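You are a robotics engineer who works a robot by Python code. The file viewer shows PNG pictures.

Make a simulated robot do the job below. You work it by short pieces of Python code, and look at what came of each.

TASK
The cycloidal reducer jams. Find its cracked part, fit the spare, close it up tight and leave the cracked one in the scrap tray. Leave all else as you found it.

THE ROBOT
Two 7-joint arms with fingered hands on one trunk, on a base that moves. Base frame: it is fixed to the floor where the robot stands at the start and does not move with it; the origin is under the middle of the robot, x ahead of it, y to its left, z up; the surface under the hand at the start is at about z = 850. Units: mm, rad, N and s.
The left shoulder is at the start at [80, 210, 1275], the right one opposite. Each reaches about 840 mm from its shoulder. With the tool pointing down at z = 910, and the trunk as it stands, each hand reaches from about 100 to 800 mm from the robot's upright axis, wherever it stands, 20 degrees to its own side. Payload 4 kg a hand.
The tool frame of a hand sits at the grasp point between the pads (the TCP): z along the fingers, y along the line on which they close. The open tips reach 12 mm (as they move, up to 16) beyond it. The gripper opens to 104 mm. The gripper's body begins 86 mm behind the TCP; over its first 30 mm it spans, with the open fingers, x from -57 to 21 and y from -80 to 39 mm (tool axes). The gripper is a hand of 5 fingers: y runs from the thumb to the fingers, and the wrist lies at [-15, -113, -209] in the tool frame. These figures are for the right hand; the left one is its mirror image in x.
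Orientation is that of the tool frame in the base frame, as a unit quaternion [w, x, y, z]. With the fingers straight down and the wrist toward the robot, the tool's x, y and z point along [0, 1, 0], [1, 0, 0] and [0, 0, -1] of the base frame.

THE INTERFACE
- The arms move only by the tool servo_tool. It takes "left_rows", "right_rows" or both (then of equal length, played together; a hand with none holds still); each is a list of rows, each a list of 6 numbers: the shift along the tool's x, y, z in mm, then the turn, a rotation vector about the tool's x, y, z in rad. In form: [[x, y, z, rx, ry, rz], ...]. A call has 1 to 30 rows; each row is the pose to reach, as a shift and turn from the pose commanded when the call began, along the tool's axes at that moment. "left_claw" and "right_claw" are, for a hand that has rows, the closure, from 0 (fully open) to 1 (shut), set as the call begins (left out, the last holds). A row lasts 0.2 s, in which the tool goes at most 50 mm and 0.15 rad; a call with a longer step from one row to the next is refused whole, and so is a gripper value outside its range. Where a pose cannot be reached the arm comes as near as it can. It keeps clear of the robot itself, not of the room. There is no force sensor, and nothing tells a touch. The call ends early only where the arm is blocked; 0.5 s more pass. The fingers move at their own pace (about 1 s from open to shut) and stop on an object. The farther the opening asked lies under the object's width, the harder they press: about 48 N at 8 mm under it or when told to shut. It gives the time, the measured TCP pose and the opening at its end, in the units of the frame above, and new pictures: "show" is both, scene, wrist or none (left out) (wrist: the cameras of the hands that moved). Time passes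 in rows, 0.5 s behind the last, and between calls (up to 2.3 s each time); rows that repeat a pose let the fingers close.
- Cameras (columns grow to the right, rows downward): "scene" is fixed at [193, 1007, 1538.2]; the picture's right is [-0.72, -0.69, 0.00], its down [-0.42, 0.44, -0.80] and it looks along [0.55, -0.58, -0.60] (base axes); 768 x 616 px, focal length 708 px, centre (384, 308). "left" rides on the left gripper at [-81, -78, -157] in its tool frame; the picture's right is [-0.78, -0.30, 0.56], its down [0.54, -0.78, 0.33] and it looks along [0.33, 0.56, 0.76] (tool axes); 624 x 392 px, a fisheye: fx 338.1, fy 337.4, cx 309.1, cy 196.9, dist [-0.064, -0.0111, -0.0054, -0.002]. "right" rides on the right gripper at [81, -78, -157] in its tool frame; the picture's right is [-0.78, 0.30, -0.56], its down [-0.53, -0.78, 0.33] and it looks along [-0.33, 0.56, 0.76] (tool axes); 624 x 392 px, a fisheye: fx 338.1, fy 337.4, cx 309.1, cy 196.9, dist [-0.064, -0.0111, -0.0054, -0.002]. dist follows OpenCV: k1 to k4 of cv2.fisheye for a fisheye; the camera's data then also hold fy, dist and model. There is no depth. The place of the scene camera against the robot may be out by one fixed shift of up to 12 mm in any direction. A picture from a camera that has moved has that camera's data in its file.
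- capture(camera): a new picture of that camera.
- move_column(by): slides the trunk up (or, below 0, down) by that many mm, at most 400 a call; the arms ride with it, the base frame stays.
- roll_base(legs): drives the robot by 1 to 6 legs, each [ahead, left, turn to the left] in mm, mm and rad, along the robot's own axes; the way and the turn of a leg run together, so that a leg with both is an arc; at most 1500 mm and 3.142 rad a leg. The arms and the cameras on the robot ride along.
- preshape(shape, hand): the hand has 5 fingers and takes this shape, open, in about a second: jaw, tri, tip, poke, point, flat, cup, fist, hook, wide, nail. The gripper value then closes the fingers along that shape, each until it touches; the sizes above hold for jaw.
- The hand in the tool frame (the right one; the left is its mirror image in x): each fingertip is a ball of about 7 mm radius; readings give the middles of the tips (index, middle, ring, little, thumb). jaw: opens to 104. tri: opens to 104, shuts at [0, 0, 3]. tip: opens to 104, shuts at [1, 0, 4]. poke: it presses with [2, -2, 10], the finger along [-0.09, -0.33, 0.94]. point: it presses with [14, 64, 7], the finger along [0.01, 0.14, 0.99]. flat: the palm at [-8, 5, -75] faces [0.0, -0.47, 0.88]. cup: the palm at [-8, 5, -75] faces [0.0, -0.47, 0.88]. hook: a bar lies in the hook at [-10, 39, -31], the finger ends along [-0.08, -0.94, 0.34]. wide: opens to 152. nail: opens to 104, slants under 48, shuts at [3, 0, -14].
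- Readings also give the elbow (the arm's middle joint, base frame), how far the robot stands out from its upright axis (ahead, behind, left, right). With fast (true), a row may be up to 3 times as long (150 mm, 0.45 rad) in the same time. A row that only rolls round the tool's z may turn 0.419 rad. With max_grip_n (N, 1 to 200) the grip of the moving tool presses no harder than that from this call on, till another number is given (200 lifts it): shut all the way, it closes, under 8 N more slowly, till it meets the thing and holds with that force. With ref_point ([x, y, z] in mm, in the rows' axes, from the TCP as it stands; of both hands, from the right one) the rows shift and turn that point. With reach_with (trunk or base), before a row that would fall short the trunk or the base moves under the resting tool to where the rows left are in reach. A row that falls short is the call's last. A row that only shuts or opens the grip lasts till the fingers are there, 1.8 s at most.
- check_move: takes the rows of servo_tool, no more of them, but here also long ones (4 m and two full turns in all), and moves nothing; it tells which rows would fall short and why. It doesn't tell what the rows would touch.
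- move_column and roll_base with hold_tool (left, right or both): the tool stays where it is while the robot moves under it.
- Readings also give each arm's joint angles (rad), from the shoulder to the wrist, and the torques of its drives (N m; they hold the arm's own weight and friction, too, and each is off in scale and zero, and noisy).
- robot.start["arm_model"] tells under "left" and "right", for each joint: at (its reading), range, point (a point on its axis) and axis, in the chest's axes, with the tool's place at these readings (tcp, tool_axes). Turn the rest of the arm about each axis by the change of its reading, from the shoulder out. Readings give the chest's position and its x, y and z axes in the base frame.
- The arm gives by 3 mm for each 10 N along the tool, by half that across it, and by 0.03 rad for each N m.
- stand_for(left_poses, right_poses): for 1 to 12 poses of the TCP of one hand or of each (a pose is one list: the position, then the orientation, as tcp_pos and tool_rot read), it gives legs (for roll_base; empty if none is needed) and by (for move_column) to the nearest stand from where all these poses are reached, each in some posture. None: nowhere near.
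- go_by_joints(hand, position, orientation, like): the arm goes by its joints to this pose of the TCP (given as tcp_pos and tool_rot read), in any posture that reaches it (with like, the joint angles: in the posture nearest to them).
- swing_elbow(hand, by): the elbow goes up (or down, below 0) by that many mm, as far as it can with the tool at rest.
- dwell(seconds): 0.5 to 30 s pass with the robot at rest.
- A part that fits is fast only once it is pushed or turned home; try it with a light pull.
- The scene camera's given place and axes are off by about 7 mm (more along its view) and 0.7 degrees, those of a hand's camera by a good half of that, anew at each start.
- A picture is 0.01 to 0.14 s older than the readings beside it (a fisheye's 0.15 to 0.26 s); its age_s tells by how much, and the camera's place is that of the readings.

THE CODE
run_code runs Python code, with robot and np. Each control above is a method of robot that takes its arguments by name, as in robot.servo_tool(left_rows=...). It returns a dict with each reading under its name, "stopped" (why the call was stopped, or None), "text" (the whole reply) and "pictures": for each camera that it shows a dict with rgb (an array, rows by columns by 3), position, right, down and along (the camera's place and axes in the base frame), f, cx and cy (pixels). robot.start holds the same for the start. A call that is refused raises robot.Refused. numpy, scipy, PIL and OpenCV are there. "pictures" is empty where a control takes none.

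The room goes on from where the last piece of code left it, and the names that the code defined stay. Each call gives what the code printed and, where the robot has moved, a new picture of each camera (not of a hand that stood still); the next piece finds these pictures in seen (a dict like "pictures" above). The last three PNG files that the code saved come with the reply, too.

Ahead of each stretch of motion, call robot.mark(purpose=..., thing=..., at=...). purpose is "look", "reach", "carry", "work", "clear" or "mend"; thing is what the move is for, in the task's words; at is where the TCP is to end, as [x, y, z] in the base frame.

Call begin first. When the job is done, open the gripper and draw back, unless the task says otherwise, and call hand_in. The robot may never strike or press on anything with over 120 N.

Request:
begin()

```text
The code runs in /workdir/runs/start0.
t: 0.0
left_tcp_pos: [393.8, 442.8, 1122.9]
left_tool_rot: [0.001, 0.707, 0.707, -0.001]
left_width: 103.7
left_shape: jaw
left_fingertips: [[-6.4, 57.3, 2.8], [10.8, 60.0, 4.3], [27.8, 59.3, 0.1], [42.4, 57.1, -19.8], [0.4, -58.5, 1.8]]
left_joint angles: [1.484, 0.998, -0.742, 1.883, 1.114, -1.782, -0.068]
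left_joint torques: [-0.19, 15.37, 2.43, 2.23, 0.18, 0.84, 0.03]
left_elbow: [89.5, 453.5, 1098.9]
right_tcp_pos: [582.7, 45.9, 1097.5]
right_tool_rot: [0.0, 0.708, 0.706, 0.0]
right_width: 103.5
right_shape: jaw
right_fingertips: [[5.6, 58.7, 2.3], [-11.2, 58.3, 3.8], [-28.1, 58.8, -0.3], [-43.1, 56.6, -19.7], [0.1, -57.9, 2.1]]
right_joint angles: [0.068, 1.854, -1.833, 1.29, 1.283, -1.192, 1.335]
right_joint torques: [0.4, 13.28, 4.07, -2.12, -0.75, 0.07, 0.01]
right_elbow: [366.9, -250.9, 1366.1]
trunk travel left (down, up): [-650.0, 190.0]
robot x, y, heading: [-0.3, -1.7, 0.005]
stands out: [659.0, 270.0, 526.0, 315.0]
chest position: [3.4, 2.2, 1274.8]
chest axes: [[1.0, 0.0, -0.0025], [0.0, 1.0, -0.0014], [0.0025, 0.0014, 1.0]]
at 0 s; pictures: scene, right, left
```

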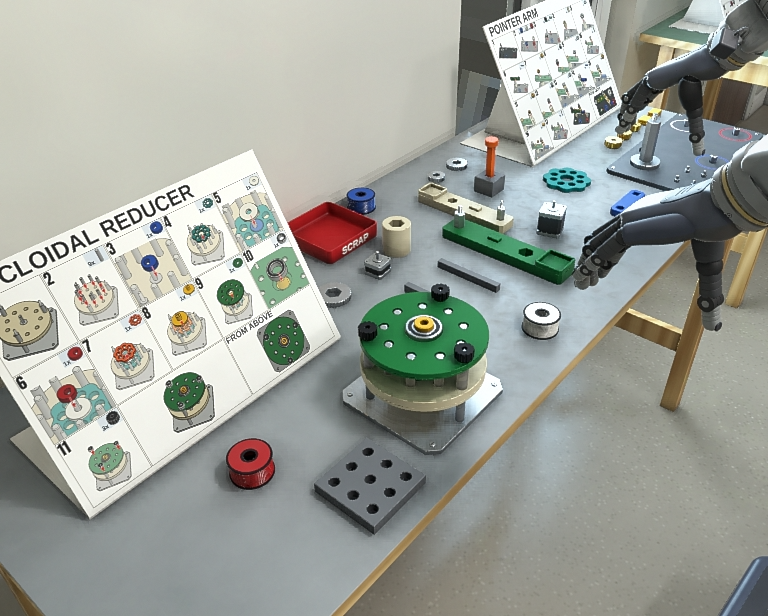

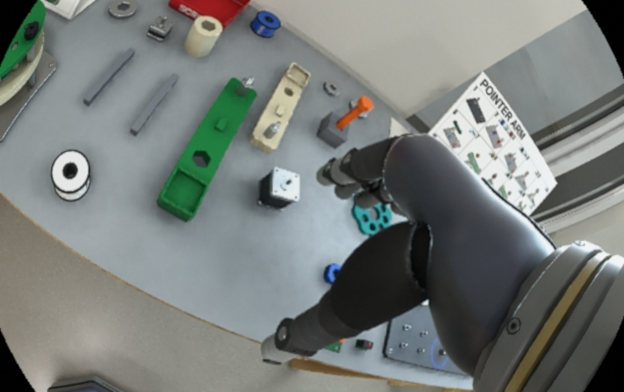

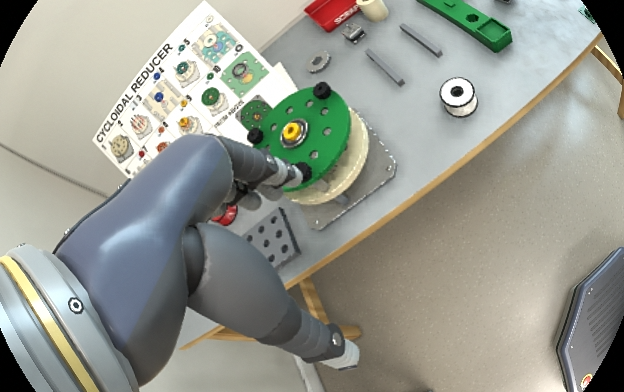

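```python
from PIL import Image
import cv2, json
S=robot.start
print(S.keys())
print({k:v for k,v in S.items() if k not in('pictures','text')})
for c,p in S['pictures'].items():
    print(c,{k:v for k,v in p.items() if k!='rgb'})
def crop(img,box,scale,name):
    im=Image.fromarray(img).crop(box)
    im=im.resize((int(im.width*scale),int(im.height*scale)),Image.LANCZOS)
    im.save(name)
sc=S['pictures']['scene']['rgb']
crop(sc,(0,140,350,530),3.5,'a.png')
crop(sc,(300,250,580,550),4.5,'b.png')
crop(sc,(280,100,768,330),3,'c.png')
```

```text
dict_keys(['stopped', 'text', 't', 'left_tcp_pos', 'left_tool_rot', 'left_width', 'left_shape', 'left_fingertips', 'left_joint angles', 'left_joint torques', 'left_elbow', 'right_tcp_pos', 'right_tool_rot', 'right_width', 'right_shape', 'right_fingertips', 'right_joint angles', 'right_joint torques', 'right_elbow', 'trunk travel left (down, up)', 'robot x, y, heading', 'stands out', 'chest position', 'chest axes', 'pictures', 'arm_model'])
{'stopped': None, 't': 0.0, 'left_tcp_pos': [393.8, 442.8, 1122.9], 'left_tool_rot': [0.001, 0.707, 0.707, -0.001], 'left_width': 103.7, 'left_shape': 'jaw', 'left_fingertips': [[-6.4, 57.3, 2.8], [10.8, 60.0, 4.3], [27.8, 59.3, 0.1], [42.4, 57.1, -19.8], [0.4, -58.5, 1.8]], 'left_joint angles': [1.484, 0.998, -0.742, 1.883, 1.114, -1.782, -0.068], 'left_joint torques': [-0.19, 15.37, 2.43, 2.23, 0.18, 0.84, 0.03], 'left_elbow': [89.5, 453.5, 1098.9], 'right_tcp_pos': [582.7, 45.9, 1097.5], 'right_tool_rot': [0.0, 0.708, 0.706, 0.0], 'right_width': 103.5, 'right_shape': 'jaw', 'right_fingertips': [[5.6, 58.7, 2.3], [-11.2, 58.3, 3.8], [-28.1, 58.8, -0.3], [-43.1, 56.6, -19.7], [0.1, -57.9, 2.1]], 'right_joint angles': [0.068, 1.854, -1.833, 1.29, 1.283, -1.192, 1.335], 'right_joint torques': [0.4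, 13.28, 4.07, -2.12, -0.75, 0.07, 0.01], 'right_elbow': [366.9, -250.9, 1366.1], 'trunk travel left (down, up)': [-650.0, 190.0], 'robot x, y, heading': [-0.3, -1.7, 0.005], 'stands out': [659.0, 270.0, 526.0, 315.0], 'chest position': [3.4, 2.2, 1274.8], 'chest axes': [[1.0, 0.0, -0.0025], [0.0, 1.0, -0.0014], [0.0025, 0.0014, 1.0]], 'arm_model': {'left': {'at': [1.48423, 0.9985, -0.74159, 1.88234, 1.113, -1.7825, -0.06807], 'range': [[-1.8675, 1.8675], [-1.15192, 2.16421], [-2.56563, 2.56563], [0.03491, 2.56563], [-2.86234, 2.86234], [-2.00713, 2.00713], [-3.00197, 3.00197]], 'point': [[76.6, 208.2, 70.6], [76.8, 208.3, 0.6], [83.5, 283.7, -48.0], [84.9, 453.0, -173.9], [141.5, 441.2, -94.7], [274.0, 454.5, 59.9], [316.3, 454.6, 4.2]], 'axis': [[-0.0025, -0.0014, 1.0], [0.9962, -0.0865, 0.0024], [-0.0741, -0.8383, 0.5402], [0.7044, -0.4274, -0.5667], [-0.6492, -0.0652, -0.7578], [0.054, -0.9978, 0.0397], [-0.6053, -0.0011, 0.796]], 'slides': [False, False, False, False, False, False, False], 'tcp': [388.3, 439.8, -148.9], 'tool_axes': [[0.0002, 1.0, 0.0016], [1.0, -0.0002, 0.0043], [0.0043, 0.0016, -1.0]]}, 'right': {'at': [0.06807, 1.85319, -1.83294, 1.2905, 1.28229, -1.19276, 1.33483], 'range': [[-1.8675, 1.8675], [-1.15192, 2.16421], [-2.56563, 2.56563], [0.03491, 2.56563], [-2.86234, 2.86234], [-2.00713, 2.00713], [-3.00197, 3.00197]], 'point': [[76.7, -211.8, 70.0], [76.8, -211.7, 0.0], [163.0, -217.7, 25.3], [361.3, -250.6, 89.2], [381.9, -157.3, 67.1], [463.0, 27.0, 34.5], [505.4, 27.1, -21.2]], 'axis': [[0.0025, 0.0014, -1.0], [-0.068, -0.9977, -0.0015], [0.9575, -0.0657, 0.2809], [-0.2531, 0.2756, 0.9274], [0.3978, 0.9034, -0.1599], [0.7734, -0.2365, 0.5881], [0.6055, 0.0012, -0.7958]], 'slides': [False, False, False, False, False, False, False], 'tcp': [577.5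, 42.3, -174.2], 'tool_axes': [[0.0015, 1.0, 0.0026], [1.0, -0.0016, 0.0046], [0.0046, 0.0026, -1.0]]}}}
scene {'position': array([ 193. , 1007. , 1538.2]), 'right': array([-0.7226, -0.6912,  0.    ]), 'down': array([-0.4166,  0.4355, -0.798 ]), 'along': array([ 0.5516, -0.5767, -0.6026]), 'f': 708.5, 'cx': 384.0, 'cy': 308.0, 'age_s': 0.078}
right {'position': array([ 504.7,  124. , 1256.3]), 'right': array([ 0.2961, -0.7762,  0.5566]), 'down': array([-0.7783, -0.5338, -0.3305]), 'along': array([ 0.5537, -0.3352, -0.7623]), 'f': 338.1, 'cx': 309.1, 'cy': 196.9, 'fy': 337.4, 'dist': array([-0.064 , -0.0111, -0.0054, -0.002 ]), 'model': 'fisheye', 'age_s': 0.217}
left {'position': array([ 315.1,  362.4, 1280. ]), 'right': array([-0.2969, -0.7763, -0.5562]), 'down': array([-0.7771,  0.5348, -0.3317]), 'along': array([ 0.555 ,  0.3337, -0.762 ]), 'f': 338.1, 'cx': 309.1, 'cy': 196.9, 'fy': 337.4, 'dist': array([-0.064 , -0.0111, -0.0054, -0.002 ]), 'model': 'fisheye', 'age_s': 0.172}
at 0 s; pictures: a.png, b.png, c.png
```

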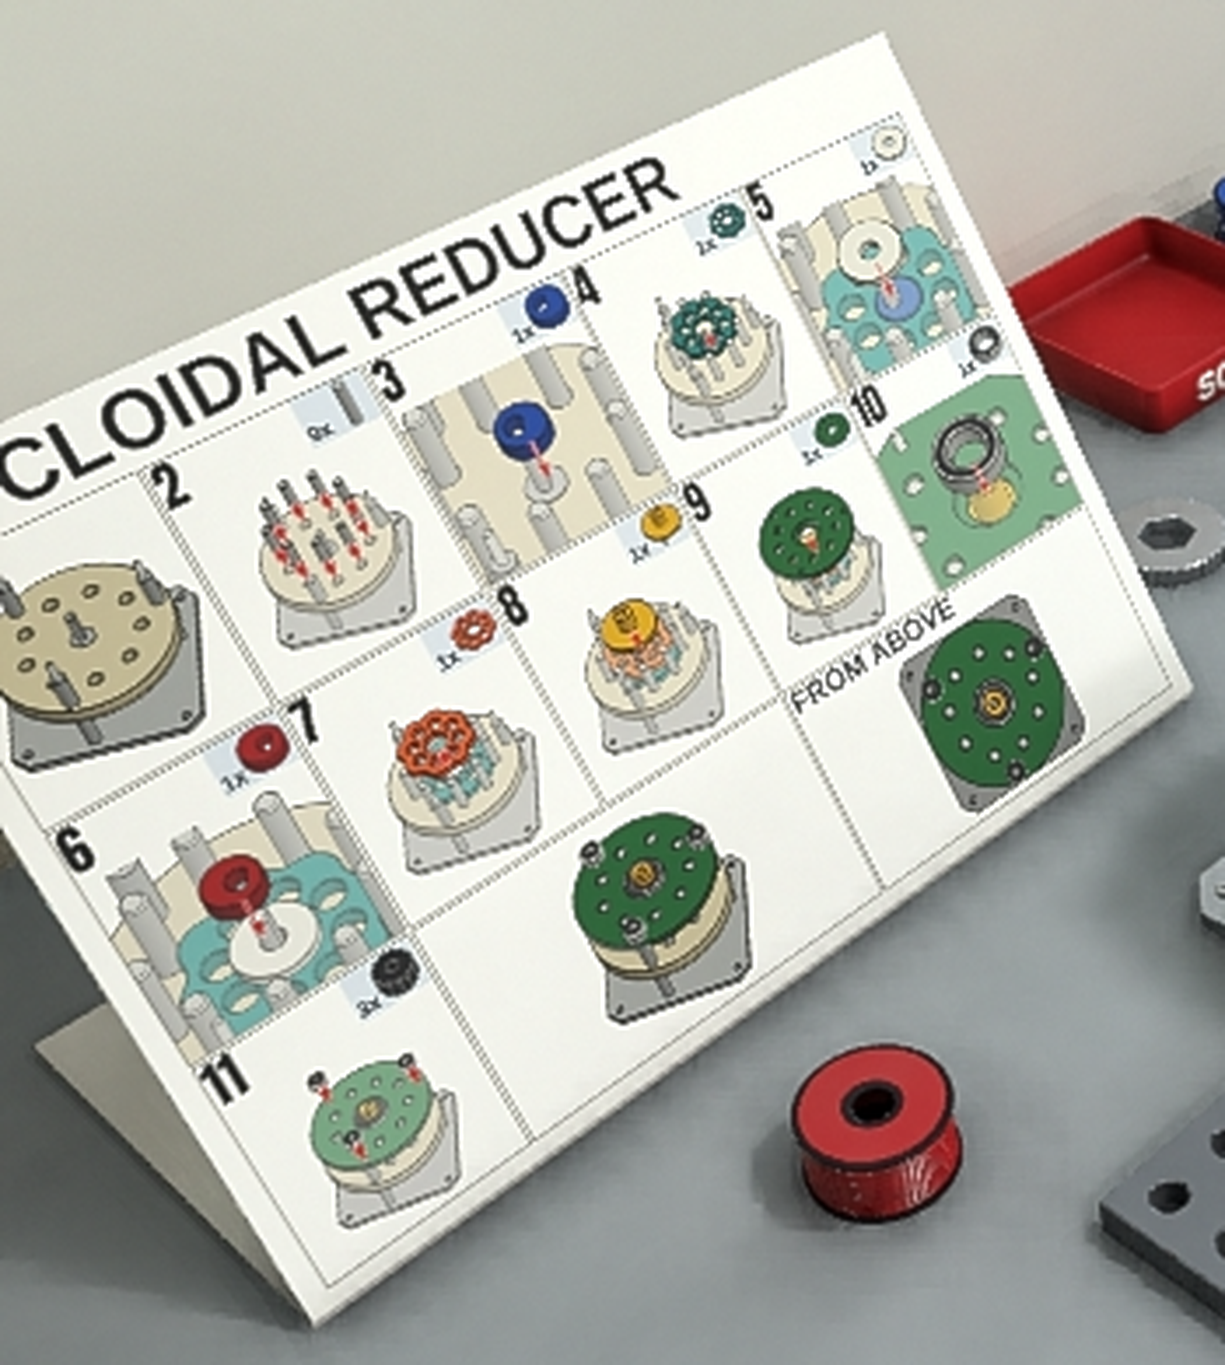

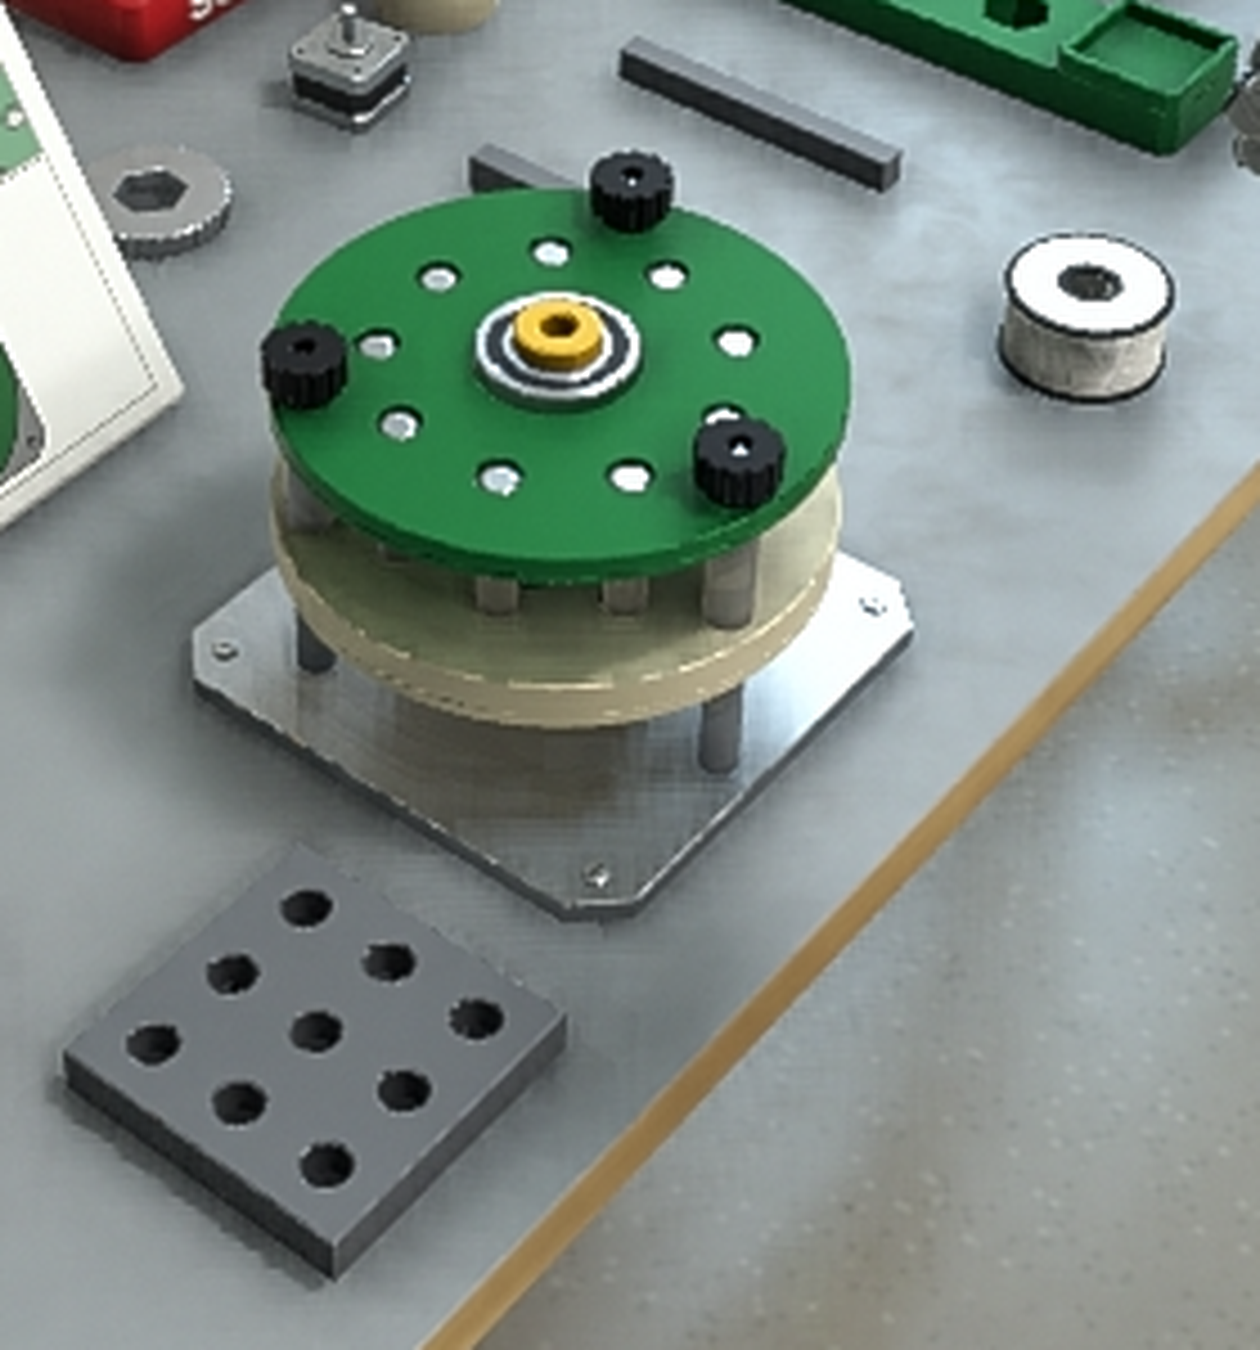

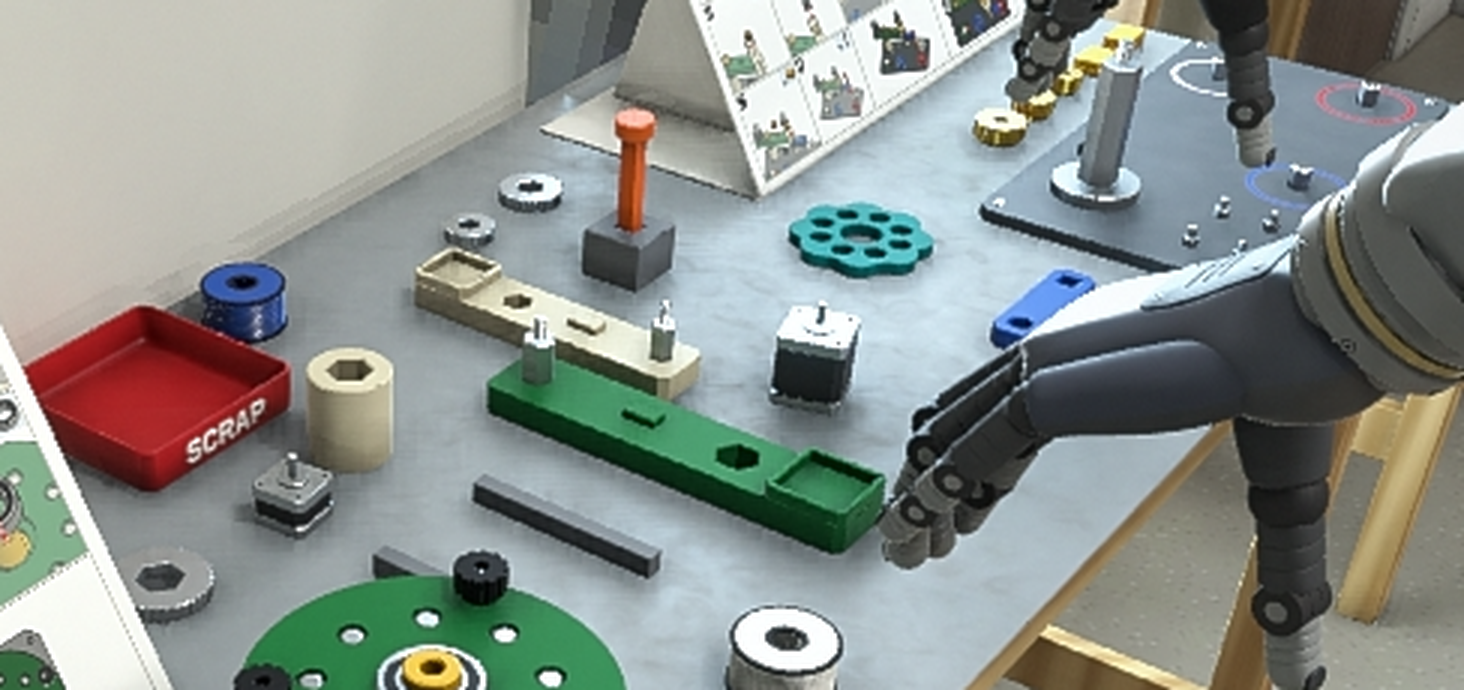

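```python
from scipy.spatial.transform import Rotation as Rot
from scipy.optimize import least_squares
np.set_printoptions(precision=2,suppress=True,linewidth=160)
def camR(p):
    R=np.array([p['right'],p['down'],p['along']],float).T
    u,s,vt=np.linalg.svd(R); return u@vt
def proj(p,X):
    X=np.atleast_2d(np.array(X,float)); c=(X-np.array(p['position']))@camR(p)
    if p.get('model')=='fisheye':
        r=np.hypot(c[:,0],c[:,1]); th=np.arctan2(r,c[:,2]); k=p['dist']
        d=th*(1+k[0]*th**2+k[1]*th**4+k[2]*th**6+k[3]*th**8)
        return np.c_[p['cx']+p['f']*d*c[:,0]/r, p['cy']+p['fy']*d*c[:,1]/r]
    return np.c_[p['cx']+p['f']*c[:,0]/c[:,2],p['cy']+p['f']*c[:,1]/c[:,2]]
def ray(p,uv):
    uv=np.atleast_2d(np.array(uv,float))
    if p.get('model')=='fisheye':
        a=(uv[:,0]-p['cx'])/p['f']; b=(uv[:,1]-p['cy'])/p['fy']; d=np.hypot(a,b)+1e-12; th=d.copy(); k=p['dist']
        for i in range(20):
            f=th*(1+k[0]*th**2+k[1]*th**4+k[2]*th**6+k[3]*th**8)-d
            th-=f/(1+3*k[0]*th**2+5*k[1]*th**4+7*k[2]*th**6+9*k[3]*th**8)
        c=np.c_[np.sin(th)*a/d,np.sin(th)*b/d,np.cos(th)]
    else:
        c=np.c_[(uv[:,0]-p['cx'])/p['f'],(uv[:,1]-p['cy'])/p['f'],np.ones(len(uv))]
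        c/=np.linalg.norm(c,axis=1)[:,None]
    return c@camR(p).T
def onz(p,uv,z):
    d=ray(p,uv); o=np.array(p['position'],float)
    return o+d*((z-o[2])/d[:,2])[:,None]
def tri(obs):
    A=np.zeros((3,3));b=np.zeros(3)
    for p,uv in obs:
        d=ray(p,uv)[0];M=np.eye(3)-np.outer(d,d);A+=M;b+=M@np.array(p['position'])
    X=np.linalg.solve(A,b)
    return X,[np.round(proj(p,X)[0]-uv,1) for p,uv in obs]
P0=S['pictures']
crop(P0['left']['rgb'],(220,60,420,280),6,'a.png')
crop(P0['right']['rgb'],(0,0,420,260),3.5,'b.png')
crop(P0['left']['rgb'],(80,0,320,190),6,'c.png')
```

```text
at 0 s; pictures: a.png, b.png, c.png
```

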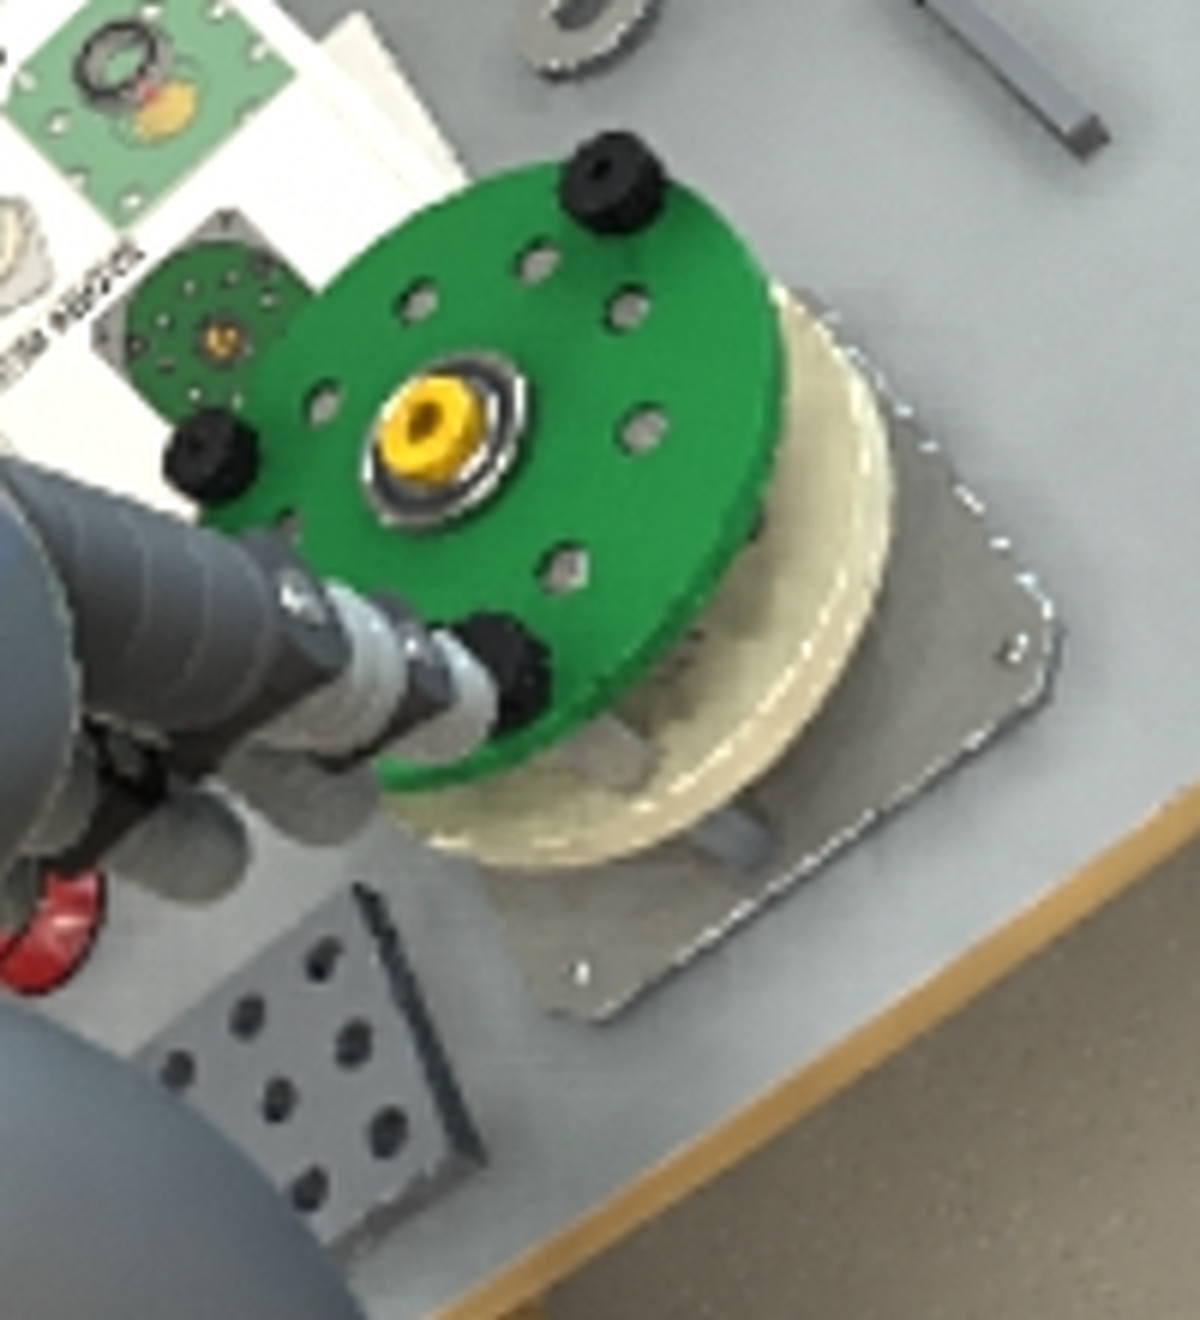

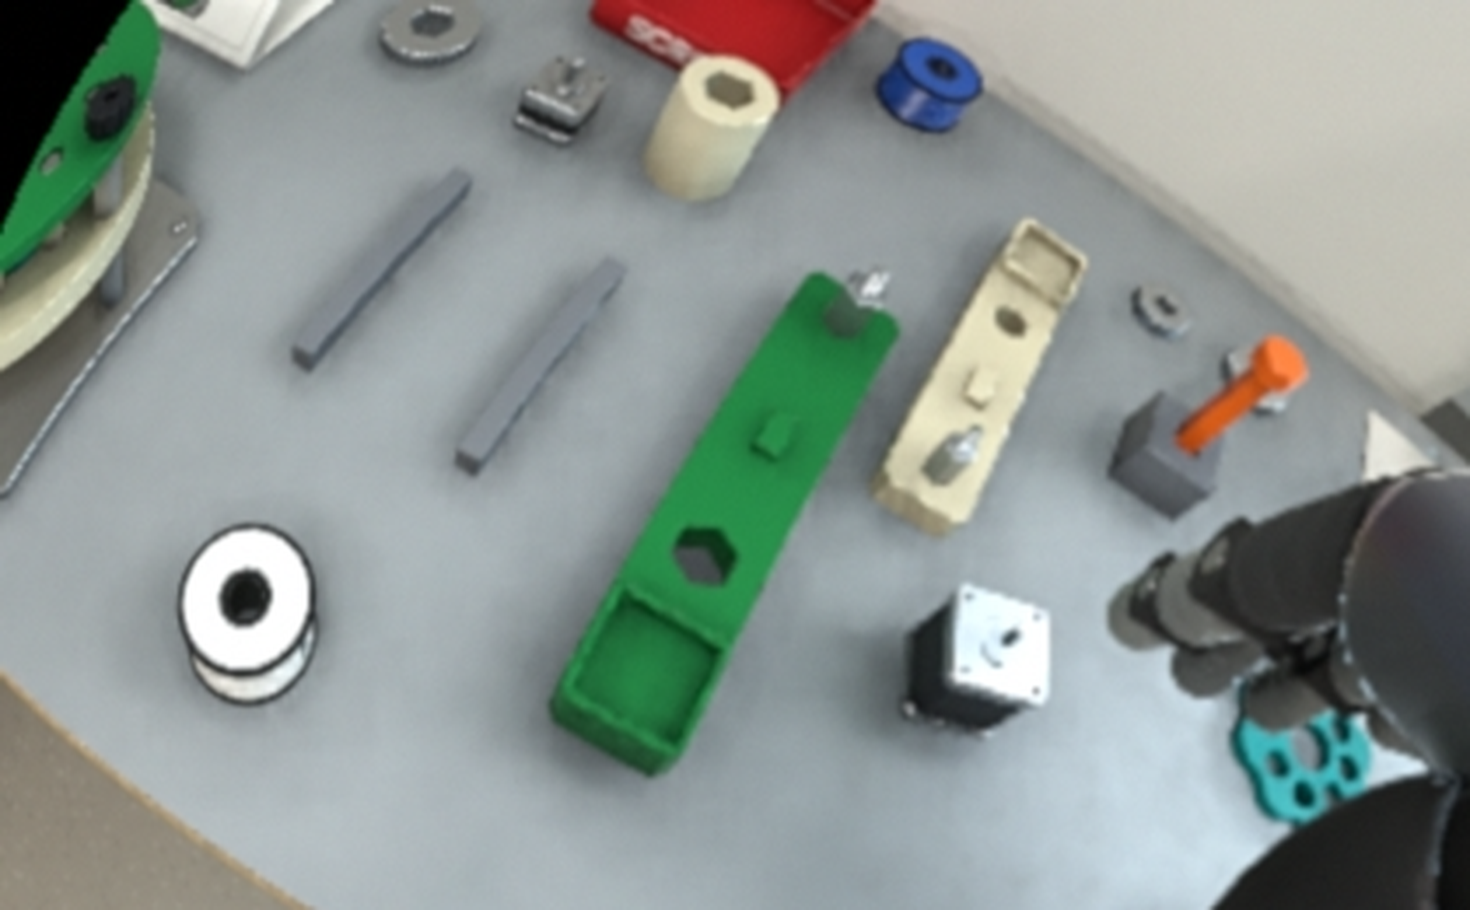

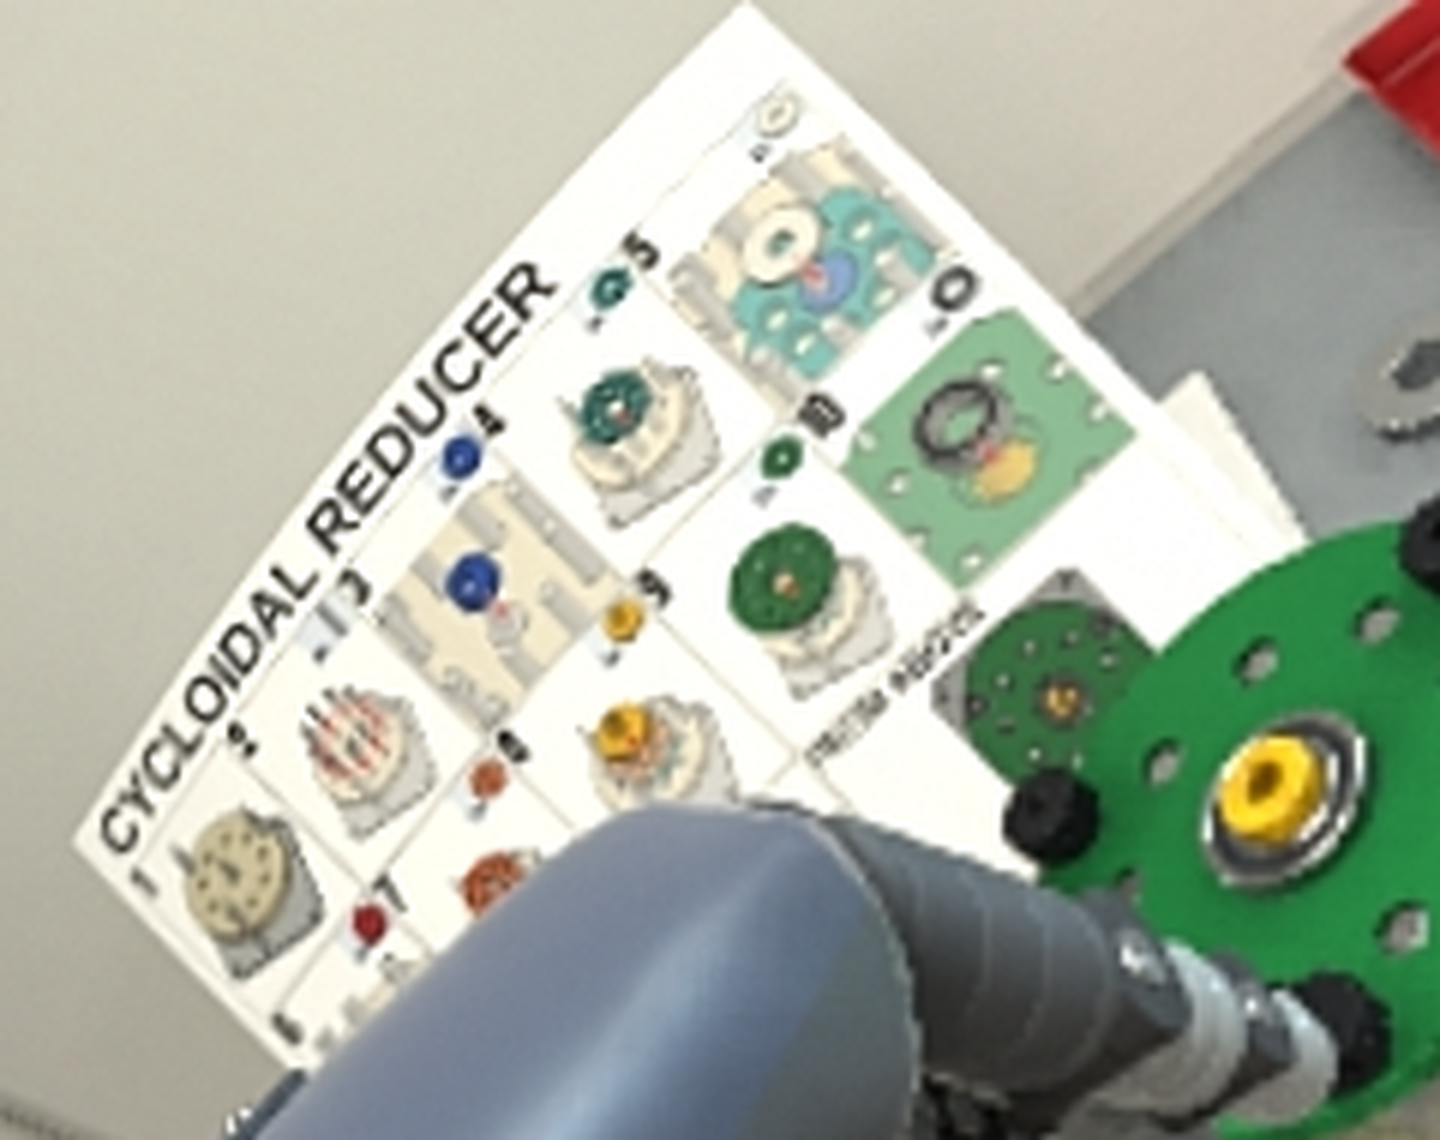

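```python
s=lambda x,y:np.array([300+x/4.5,250+y/4.5]); l=lambda x,y:np.array([220+x/6,60+y/6]); r_=lambda x,y:np.array([x/3.5,y/3.5]); s3=lambda x,y:np.array([280+x/3,100+y/3])
pts={'hub':(s(559,326),l(425,421)),'nutA':(s(632,177),l(602,170)),'nutB':(s(303,345),l(200,447)),
'h1':(s(551,252),l(536,261)),'h2':(s(667,275),l(626,307)),'h3':(s(737,342),l(642,426)),'h9':(s(438,277),l(416,299)),'h8':(s(376,344),l(323,402)),
'scr1':(s(873,604),l(1013,649)),'scr2':(s(597,876),l(581,972)),'blk1':(s(307,908),l(322,958)),'blk2':(s(389,962),l(353,1042)),'blk3':(s(476,1019),l(388,1131)),'blk5':(s(316,1030),l(279,1099)),'gear':(s(152,189),l(585,3))}
for k,(a,b) in pts.items(): print(k,*tri([(P0['scene'],a),(P0['left'],b)]))
pr={'spool':(s(1089,283),r_(245,597)),'motor':(s3(822,303),r_(1012,637)),'hexsp':(s3(349,370),r_(729,90)),'bluesp':(s3(243,281),r_(941,68)),'gear':(s(152,189),r_(432,22)),'teal':(s3(861,234),r_(1308,745)),'orange':(s3(635,118),r_(1283,357)),'nutA':(s(632,177),r_(110,95)),'greenhex':(s3(738,457),r_(706,555))}
for k,(a,b) in pr.items(): print(k,*tri([(P0['scene'],a),(P0['right'],b)]))
```

```text
hub [629.47 477.51 996.21] [array([0.8, 1.9]), array([-1. , -1.7])]
nutA [ 655.96  415.35 1000.51] [array([0.8, 2.2]), array([-1.1, -2. ])]
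nutB [672.38 533.39 997.04] [array([1. , 2.6]), array([-1.2, -2. ])]
h1 [662.77 442.27 984.79] [array([0.8, 2. ]), array([-1. , -1.8])]
h2 [630.79 428.73 986.1 ] [array([0.8, 1.9]), array([-1. , -1.8])]
h3 [598.5  437.76 985.74] [array([0.6, 1.3]), array([-0.7, -1.2])]
h9 [678.98 472.79 984.22] [array([0.7, 1.9]), array([-0.9, -1.6])]
h8 [672.18 505.49 982.53] [array([0.7, 1.8]), array([-0.8, -1.5])]
scr1 [563.97 407.05 889.49] [array([0.3, 0.4]), array([-0.3, -0.4])]
scr2 [558.37 539.08 882.91] [array([-0.1, -0.1]), array([0.1, 0.1])]
blk1 [602.7  605.75 889.25] [array([0.1, 0.2]), array([-0.1, -0.2])]
blk2 [574.45 603.95 889.26] [array([0.1, 0.1]), array([-0. , -0.1])]
blk3 [545.86 601.83 888.95] [array([-0.1, -0.1]), array([0.1, 0.1])]
blk5 [573.24 632.31 887.89] [array([0.1, 0.1]), array([-0.1, -0.1])]
gear [868.88 412.42 887.8 ] [array([0.7, 2.3]), array([-0.9, -1.6])]
spool [604.03 244.21 901.64] [array([-2.7, -1.8]), array([-1.4,  4. ])]
motor [731.15  19.09 948.41] [array([0.4, 0.5]), array([ 0.4, -0.8])]
hexsp [902.63 234.26 925.87] [array([0.2, 0.4]), array([ 0.3, -0.4])]
bluesp [1049.04  173.52  903.67] [array([0.5, 1.2]), array([ 0.9, -0.9])]
gear [885.96 399.31 878.05] [array([-0.4, -0.6]), array([-0.4,  0.5])]
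teal [ 798.48 -138.17  912.78] [array([-0.1, -0.1]), array([-0.1,  0.2])]
orange [902.42 -26.   991.78] [array([0.7, 2.2]), array([ 2. , -1.9])]
nutA [670.63 401.   991.36] [array([-1. , -1.2]), array([-0.9,  1.6])]
greenhex [716.74 118.44 899.23] [array([-1.2, -1.2]), array([-1. ,  2.1])]
at 0 s; pictures: none, as the robot has not moved
```

```python
def topview(p,x0,x1,y0,y1,z,res,name=None,grid=50):
    # picture: up = +x, left = +y
    xs=np.arange(x1,x0,-res); ys=np.arange(y1,y0,-res)
    Y,X=np.meshgrid(ys,xs)
    uv=proj(p,np.c_[X.ravel(),Y.ravel(),np.full(X.size,z)])-0.5
    im=cv2.remap(p['rgb'],uv[:,0].reshape(X.shape).astype(np.float32),uv[:,1].reshape(X.shape).astype(np.float32),cv2.INTER_CUBIC)
    im=np.ascontiguousarray(im)
    if grid:
        ov=im.copy()
        for x in np.arange(np.ceil(x0/grid)*grid,x1,grid):
            v=int(round((x1-x)/res)); cv2.line(ov,(0,v),(im.shape[1],v),(255,255,0),1); cv2.putText(im,str(int(x)),(2,v-2),0,0.45,(255,0,255),1);cv2.putText(ov,str(int(x)),(2,v-2),0,0.45,(255,0,255),1)
        for y in np.arange(np.ceil(y0/grid)*grid,y1,grid):
            u=int(round((y1-y)/res)); cv2.line(ov,(u,0),(u,im.shape[0]),(255,255,0),1); cv2.putText(im,str(int(y)),(u+2,12),0,0.45,(255,0,255),1);cv2.putText(ov,str(int(y)),(u+2,12),0,0.45,(255,0,255),1)
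        im=cv2.addWeighted(im,0.65,ov,0.35,0)
    if name: Image.fromarray(im).save(name)
    return im
topview(P0['scene'],400,1200,-400,950,865,0.9,'a.png')
topview(P0['right'],400,1200,-400,700,865,0.9,'b.png')
topview(P0['left'],400,1200,-100,950,865,0.9,'c.png')
print(onz(P0['scene'],[(673,408),(735,305)],0))
print(onz(P0['left'],[(352,335),(570,320),(610,250),(557,385)],0),onz(P0['left'],[(570,320),(610,250),(557,385)],250))
```

```text
[[  618.89  -707.34    -0.  ]
 [  694.47 -1357.01     0.  ]]
[[ 536.33  965.19    0.  ]
 [ 136.73  138.86    0.  ]
 [ 251.   -151.16    0.  ]
 [ -87.29  268.89    0.  ]] [[171.57 182.52 250.  ]
 [263.52 -50.85 250.  ]
 [ -8.7  287.15 250.  ]]
at 0 s; pictures: a.png, b.png, c.png
```

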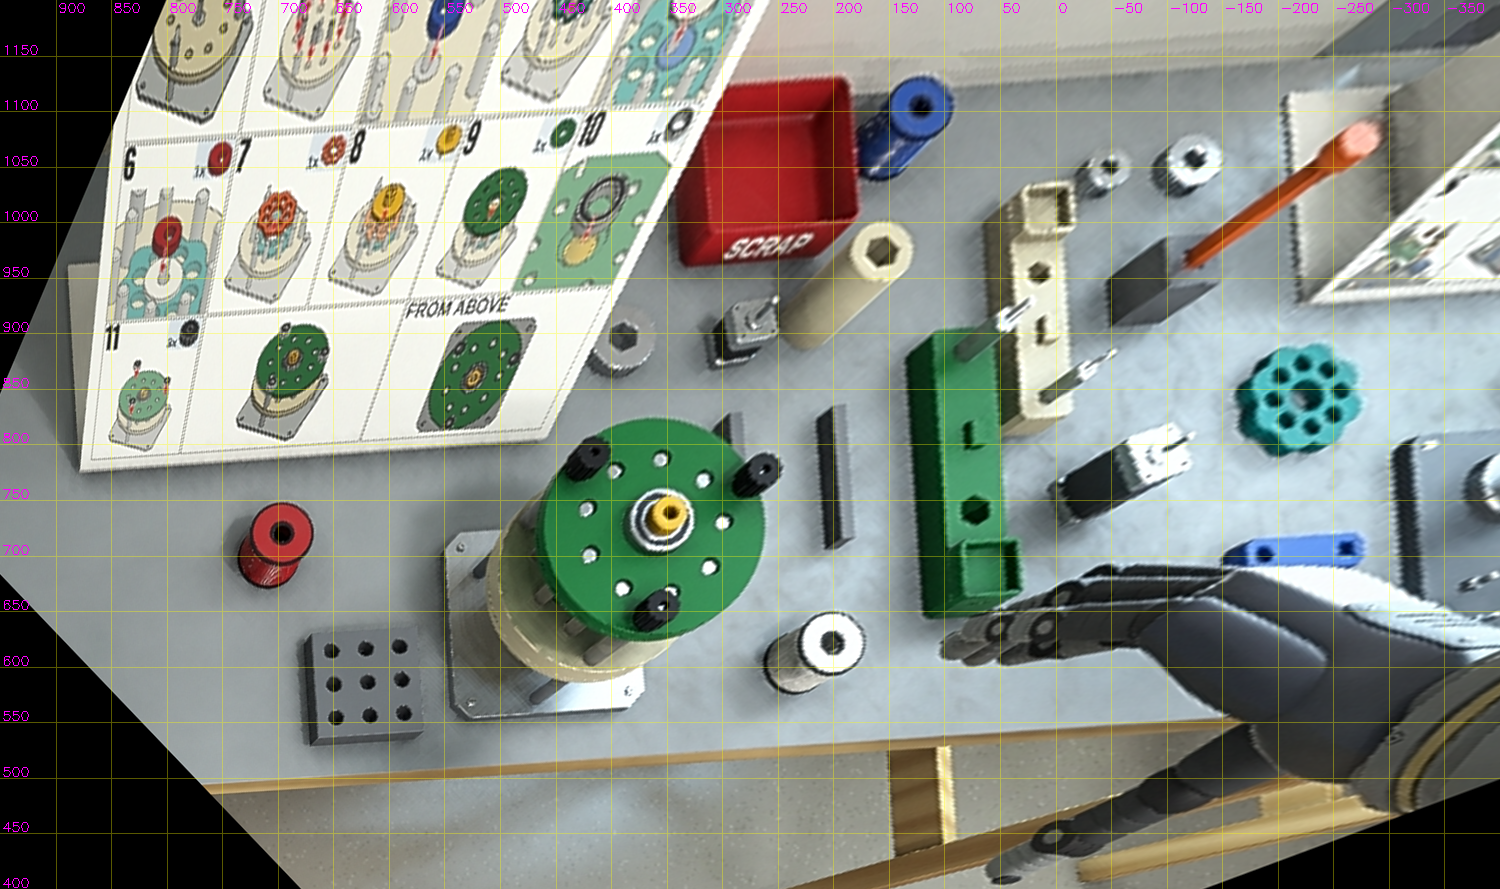

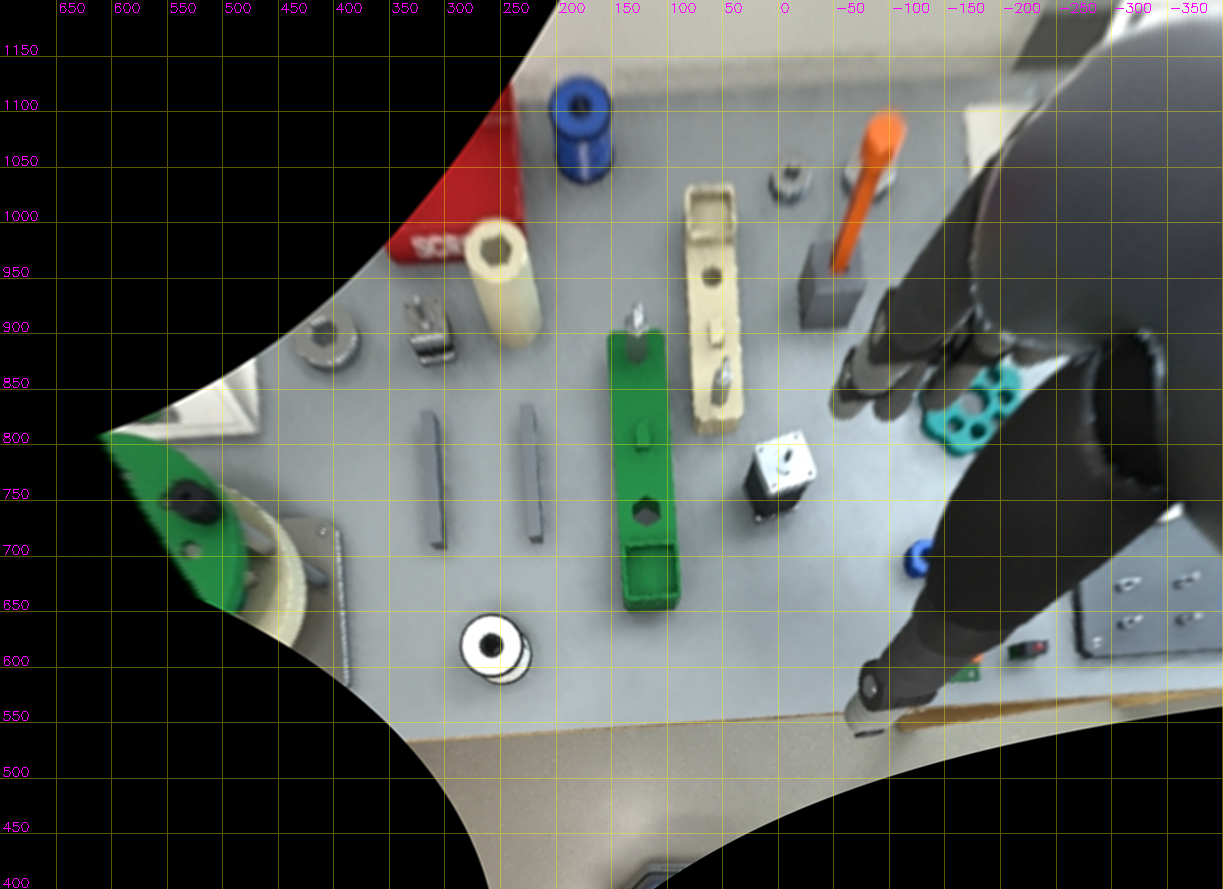

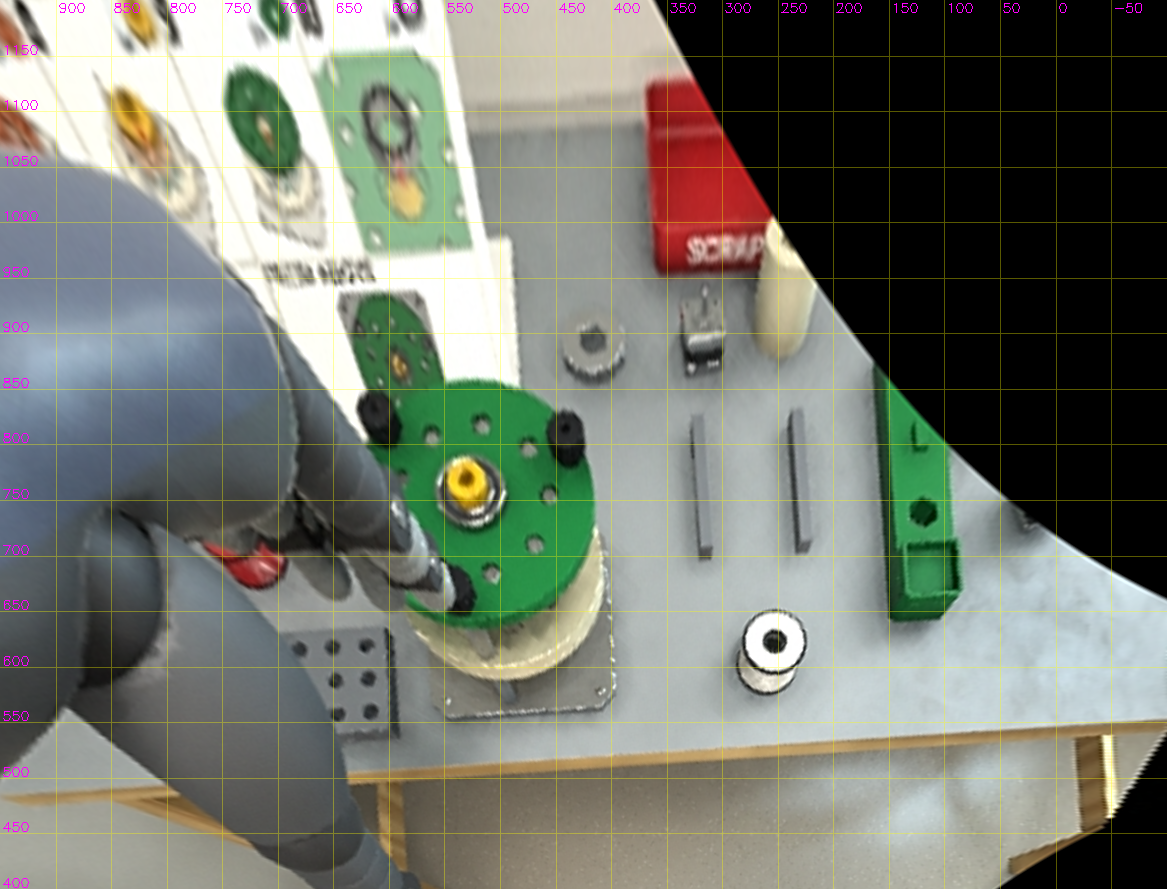

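```python
AM=S['arm_model']
def q2R(q): return Rot.from_quat([q[1],q[2],q[3],q[0]]).as_matrix()
def R2q(R):
    x,y,z,w=Rot.from_matrix(R).as_quat(); return [float(w),float(x),float(y),float(z)]
def fk(h,q,full=False):
    m=AM[h]; R=np.eye(3); t=np.zeros(3); pts=[];axs=[]
    for i in range(7):
        a=np.array(m['axis'][i]); a=a/np.linalg.norm(a); p=np.array(m['point'][i])
        pts.append(R@p+t); axs.append(R@a)
        Ri=Rot.from_rotvec(a*(q[i]-m['at'][i])).as_matrix()
        t=R@(p-Ri@p)+t; R=R@Ri
    P=R@np.array(m['tcp'])+t; T=R@np.array(m['tool_axes']).T
    return (P,T,np.array(pts),np.array(axs)) if full else (P,T)
def ik(h,P,T,q0,iters=100,margin=0.05):
    q=np.array(q0,float); lo,hi=np.array(AM[h]['range']).T; lo=lo+margin;hi=hi-margin
    for i in range(iters):
        p,t,pts,axs=fk(h,q,True)
        e=np.r_[(P-p)/300,Rot.from_matrix(T@t.T).as_rotvec()]
        if np.linalg.norm(e)<1e-3: return q,True
        J=np.r_[np.cross(axs,p-pts).T/300,axs.T]
        w=np.ones(7)
        for k in range(3):
            Jw=J*w; dq=w*(Jw.T@np.linalg.solve(Jw@Jw.T+1e-3*np.eye(6),e))
            bad=((q+dq>hi)&(dq>0))|((q+dq<lo)&(dq<0))
            if not bad.any(): break
            w[bad]=0.05
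        q=np.clip(q+dq*min(1,0.3/np.abs(dq).max()),lo,hi)
    return q,False
D0=np.array([[0,1,0],[1,0,0],[0,0,-1.]]).T
def Rz(a): return Rot.from_rotvec([0,0,np.radians(a)]).as_matrix()
def down(yaw): return Rz(yaw)@D0
def tips(rd,h): return np.array(rd[h+'_tcp_pos'])+np.array(rd[h+'_fingertips'])@q2R(rd[h+'_tool_rot']).T
def overlay(p,pts,box,scale,name,col=(255,0,0),rad=None,lines=None,save=True):
    im=np.array(Image.fromarray(p['rgb']).crop(box).resize((int((box[2]-box[0])*scale),int((box[3]-box[1])*scale)),Image.LANCZOS))
    if pts is not None and len(pts):
      for X in pts:
        uv=(proj(p,X)[0]-box[:2])*scale
        cv2.circle(im,tuple(int(round(a)) for a in uv),2,col,-1)
        if rad:
            rr=rad*p['f']/np.linalg.norm(np.array(X)-p['position'])*scale
            cv2.circle(im,tuple(int(round(a)) for a in uv),int(rr),col,1)
    for L in (lines or []):
        uv=(proj(p,L)-box[:2])*scale
        cv2.polylines(im,[np.round(uv*16).astype(np.int32)],False,col,1,cv2.LINE_AA,4)
    if save: Image.fromarray(im).save(name)
    return im
tp=np.r_[tips(S,'left'),tips(S,'right')]
overlay(P0['scene'],tp,(560,90,768,350),5,'a.png',rad=7)
overlay(P0['left'],tips(S,'left'),(220,140,400,392),5,'b.png',rad=7)
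overlay(P0['right'],tips(S,'right'),(240,140,420,392),5,'c.png',rad=7)
```

```text
at 0 s; pictures: a.png, b.png, c.png
```

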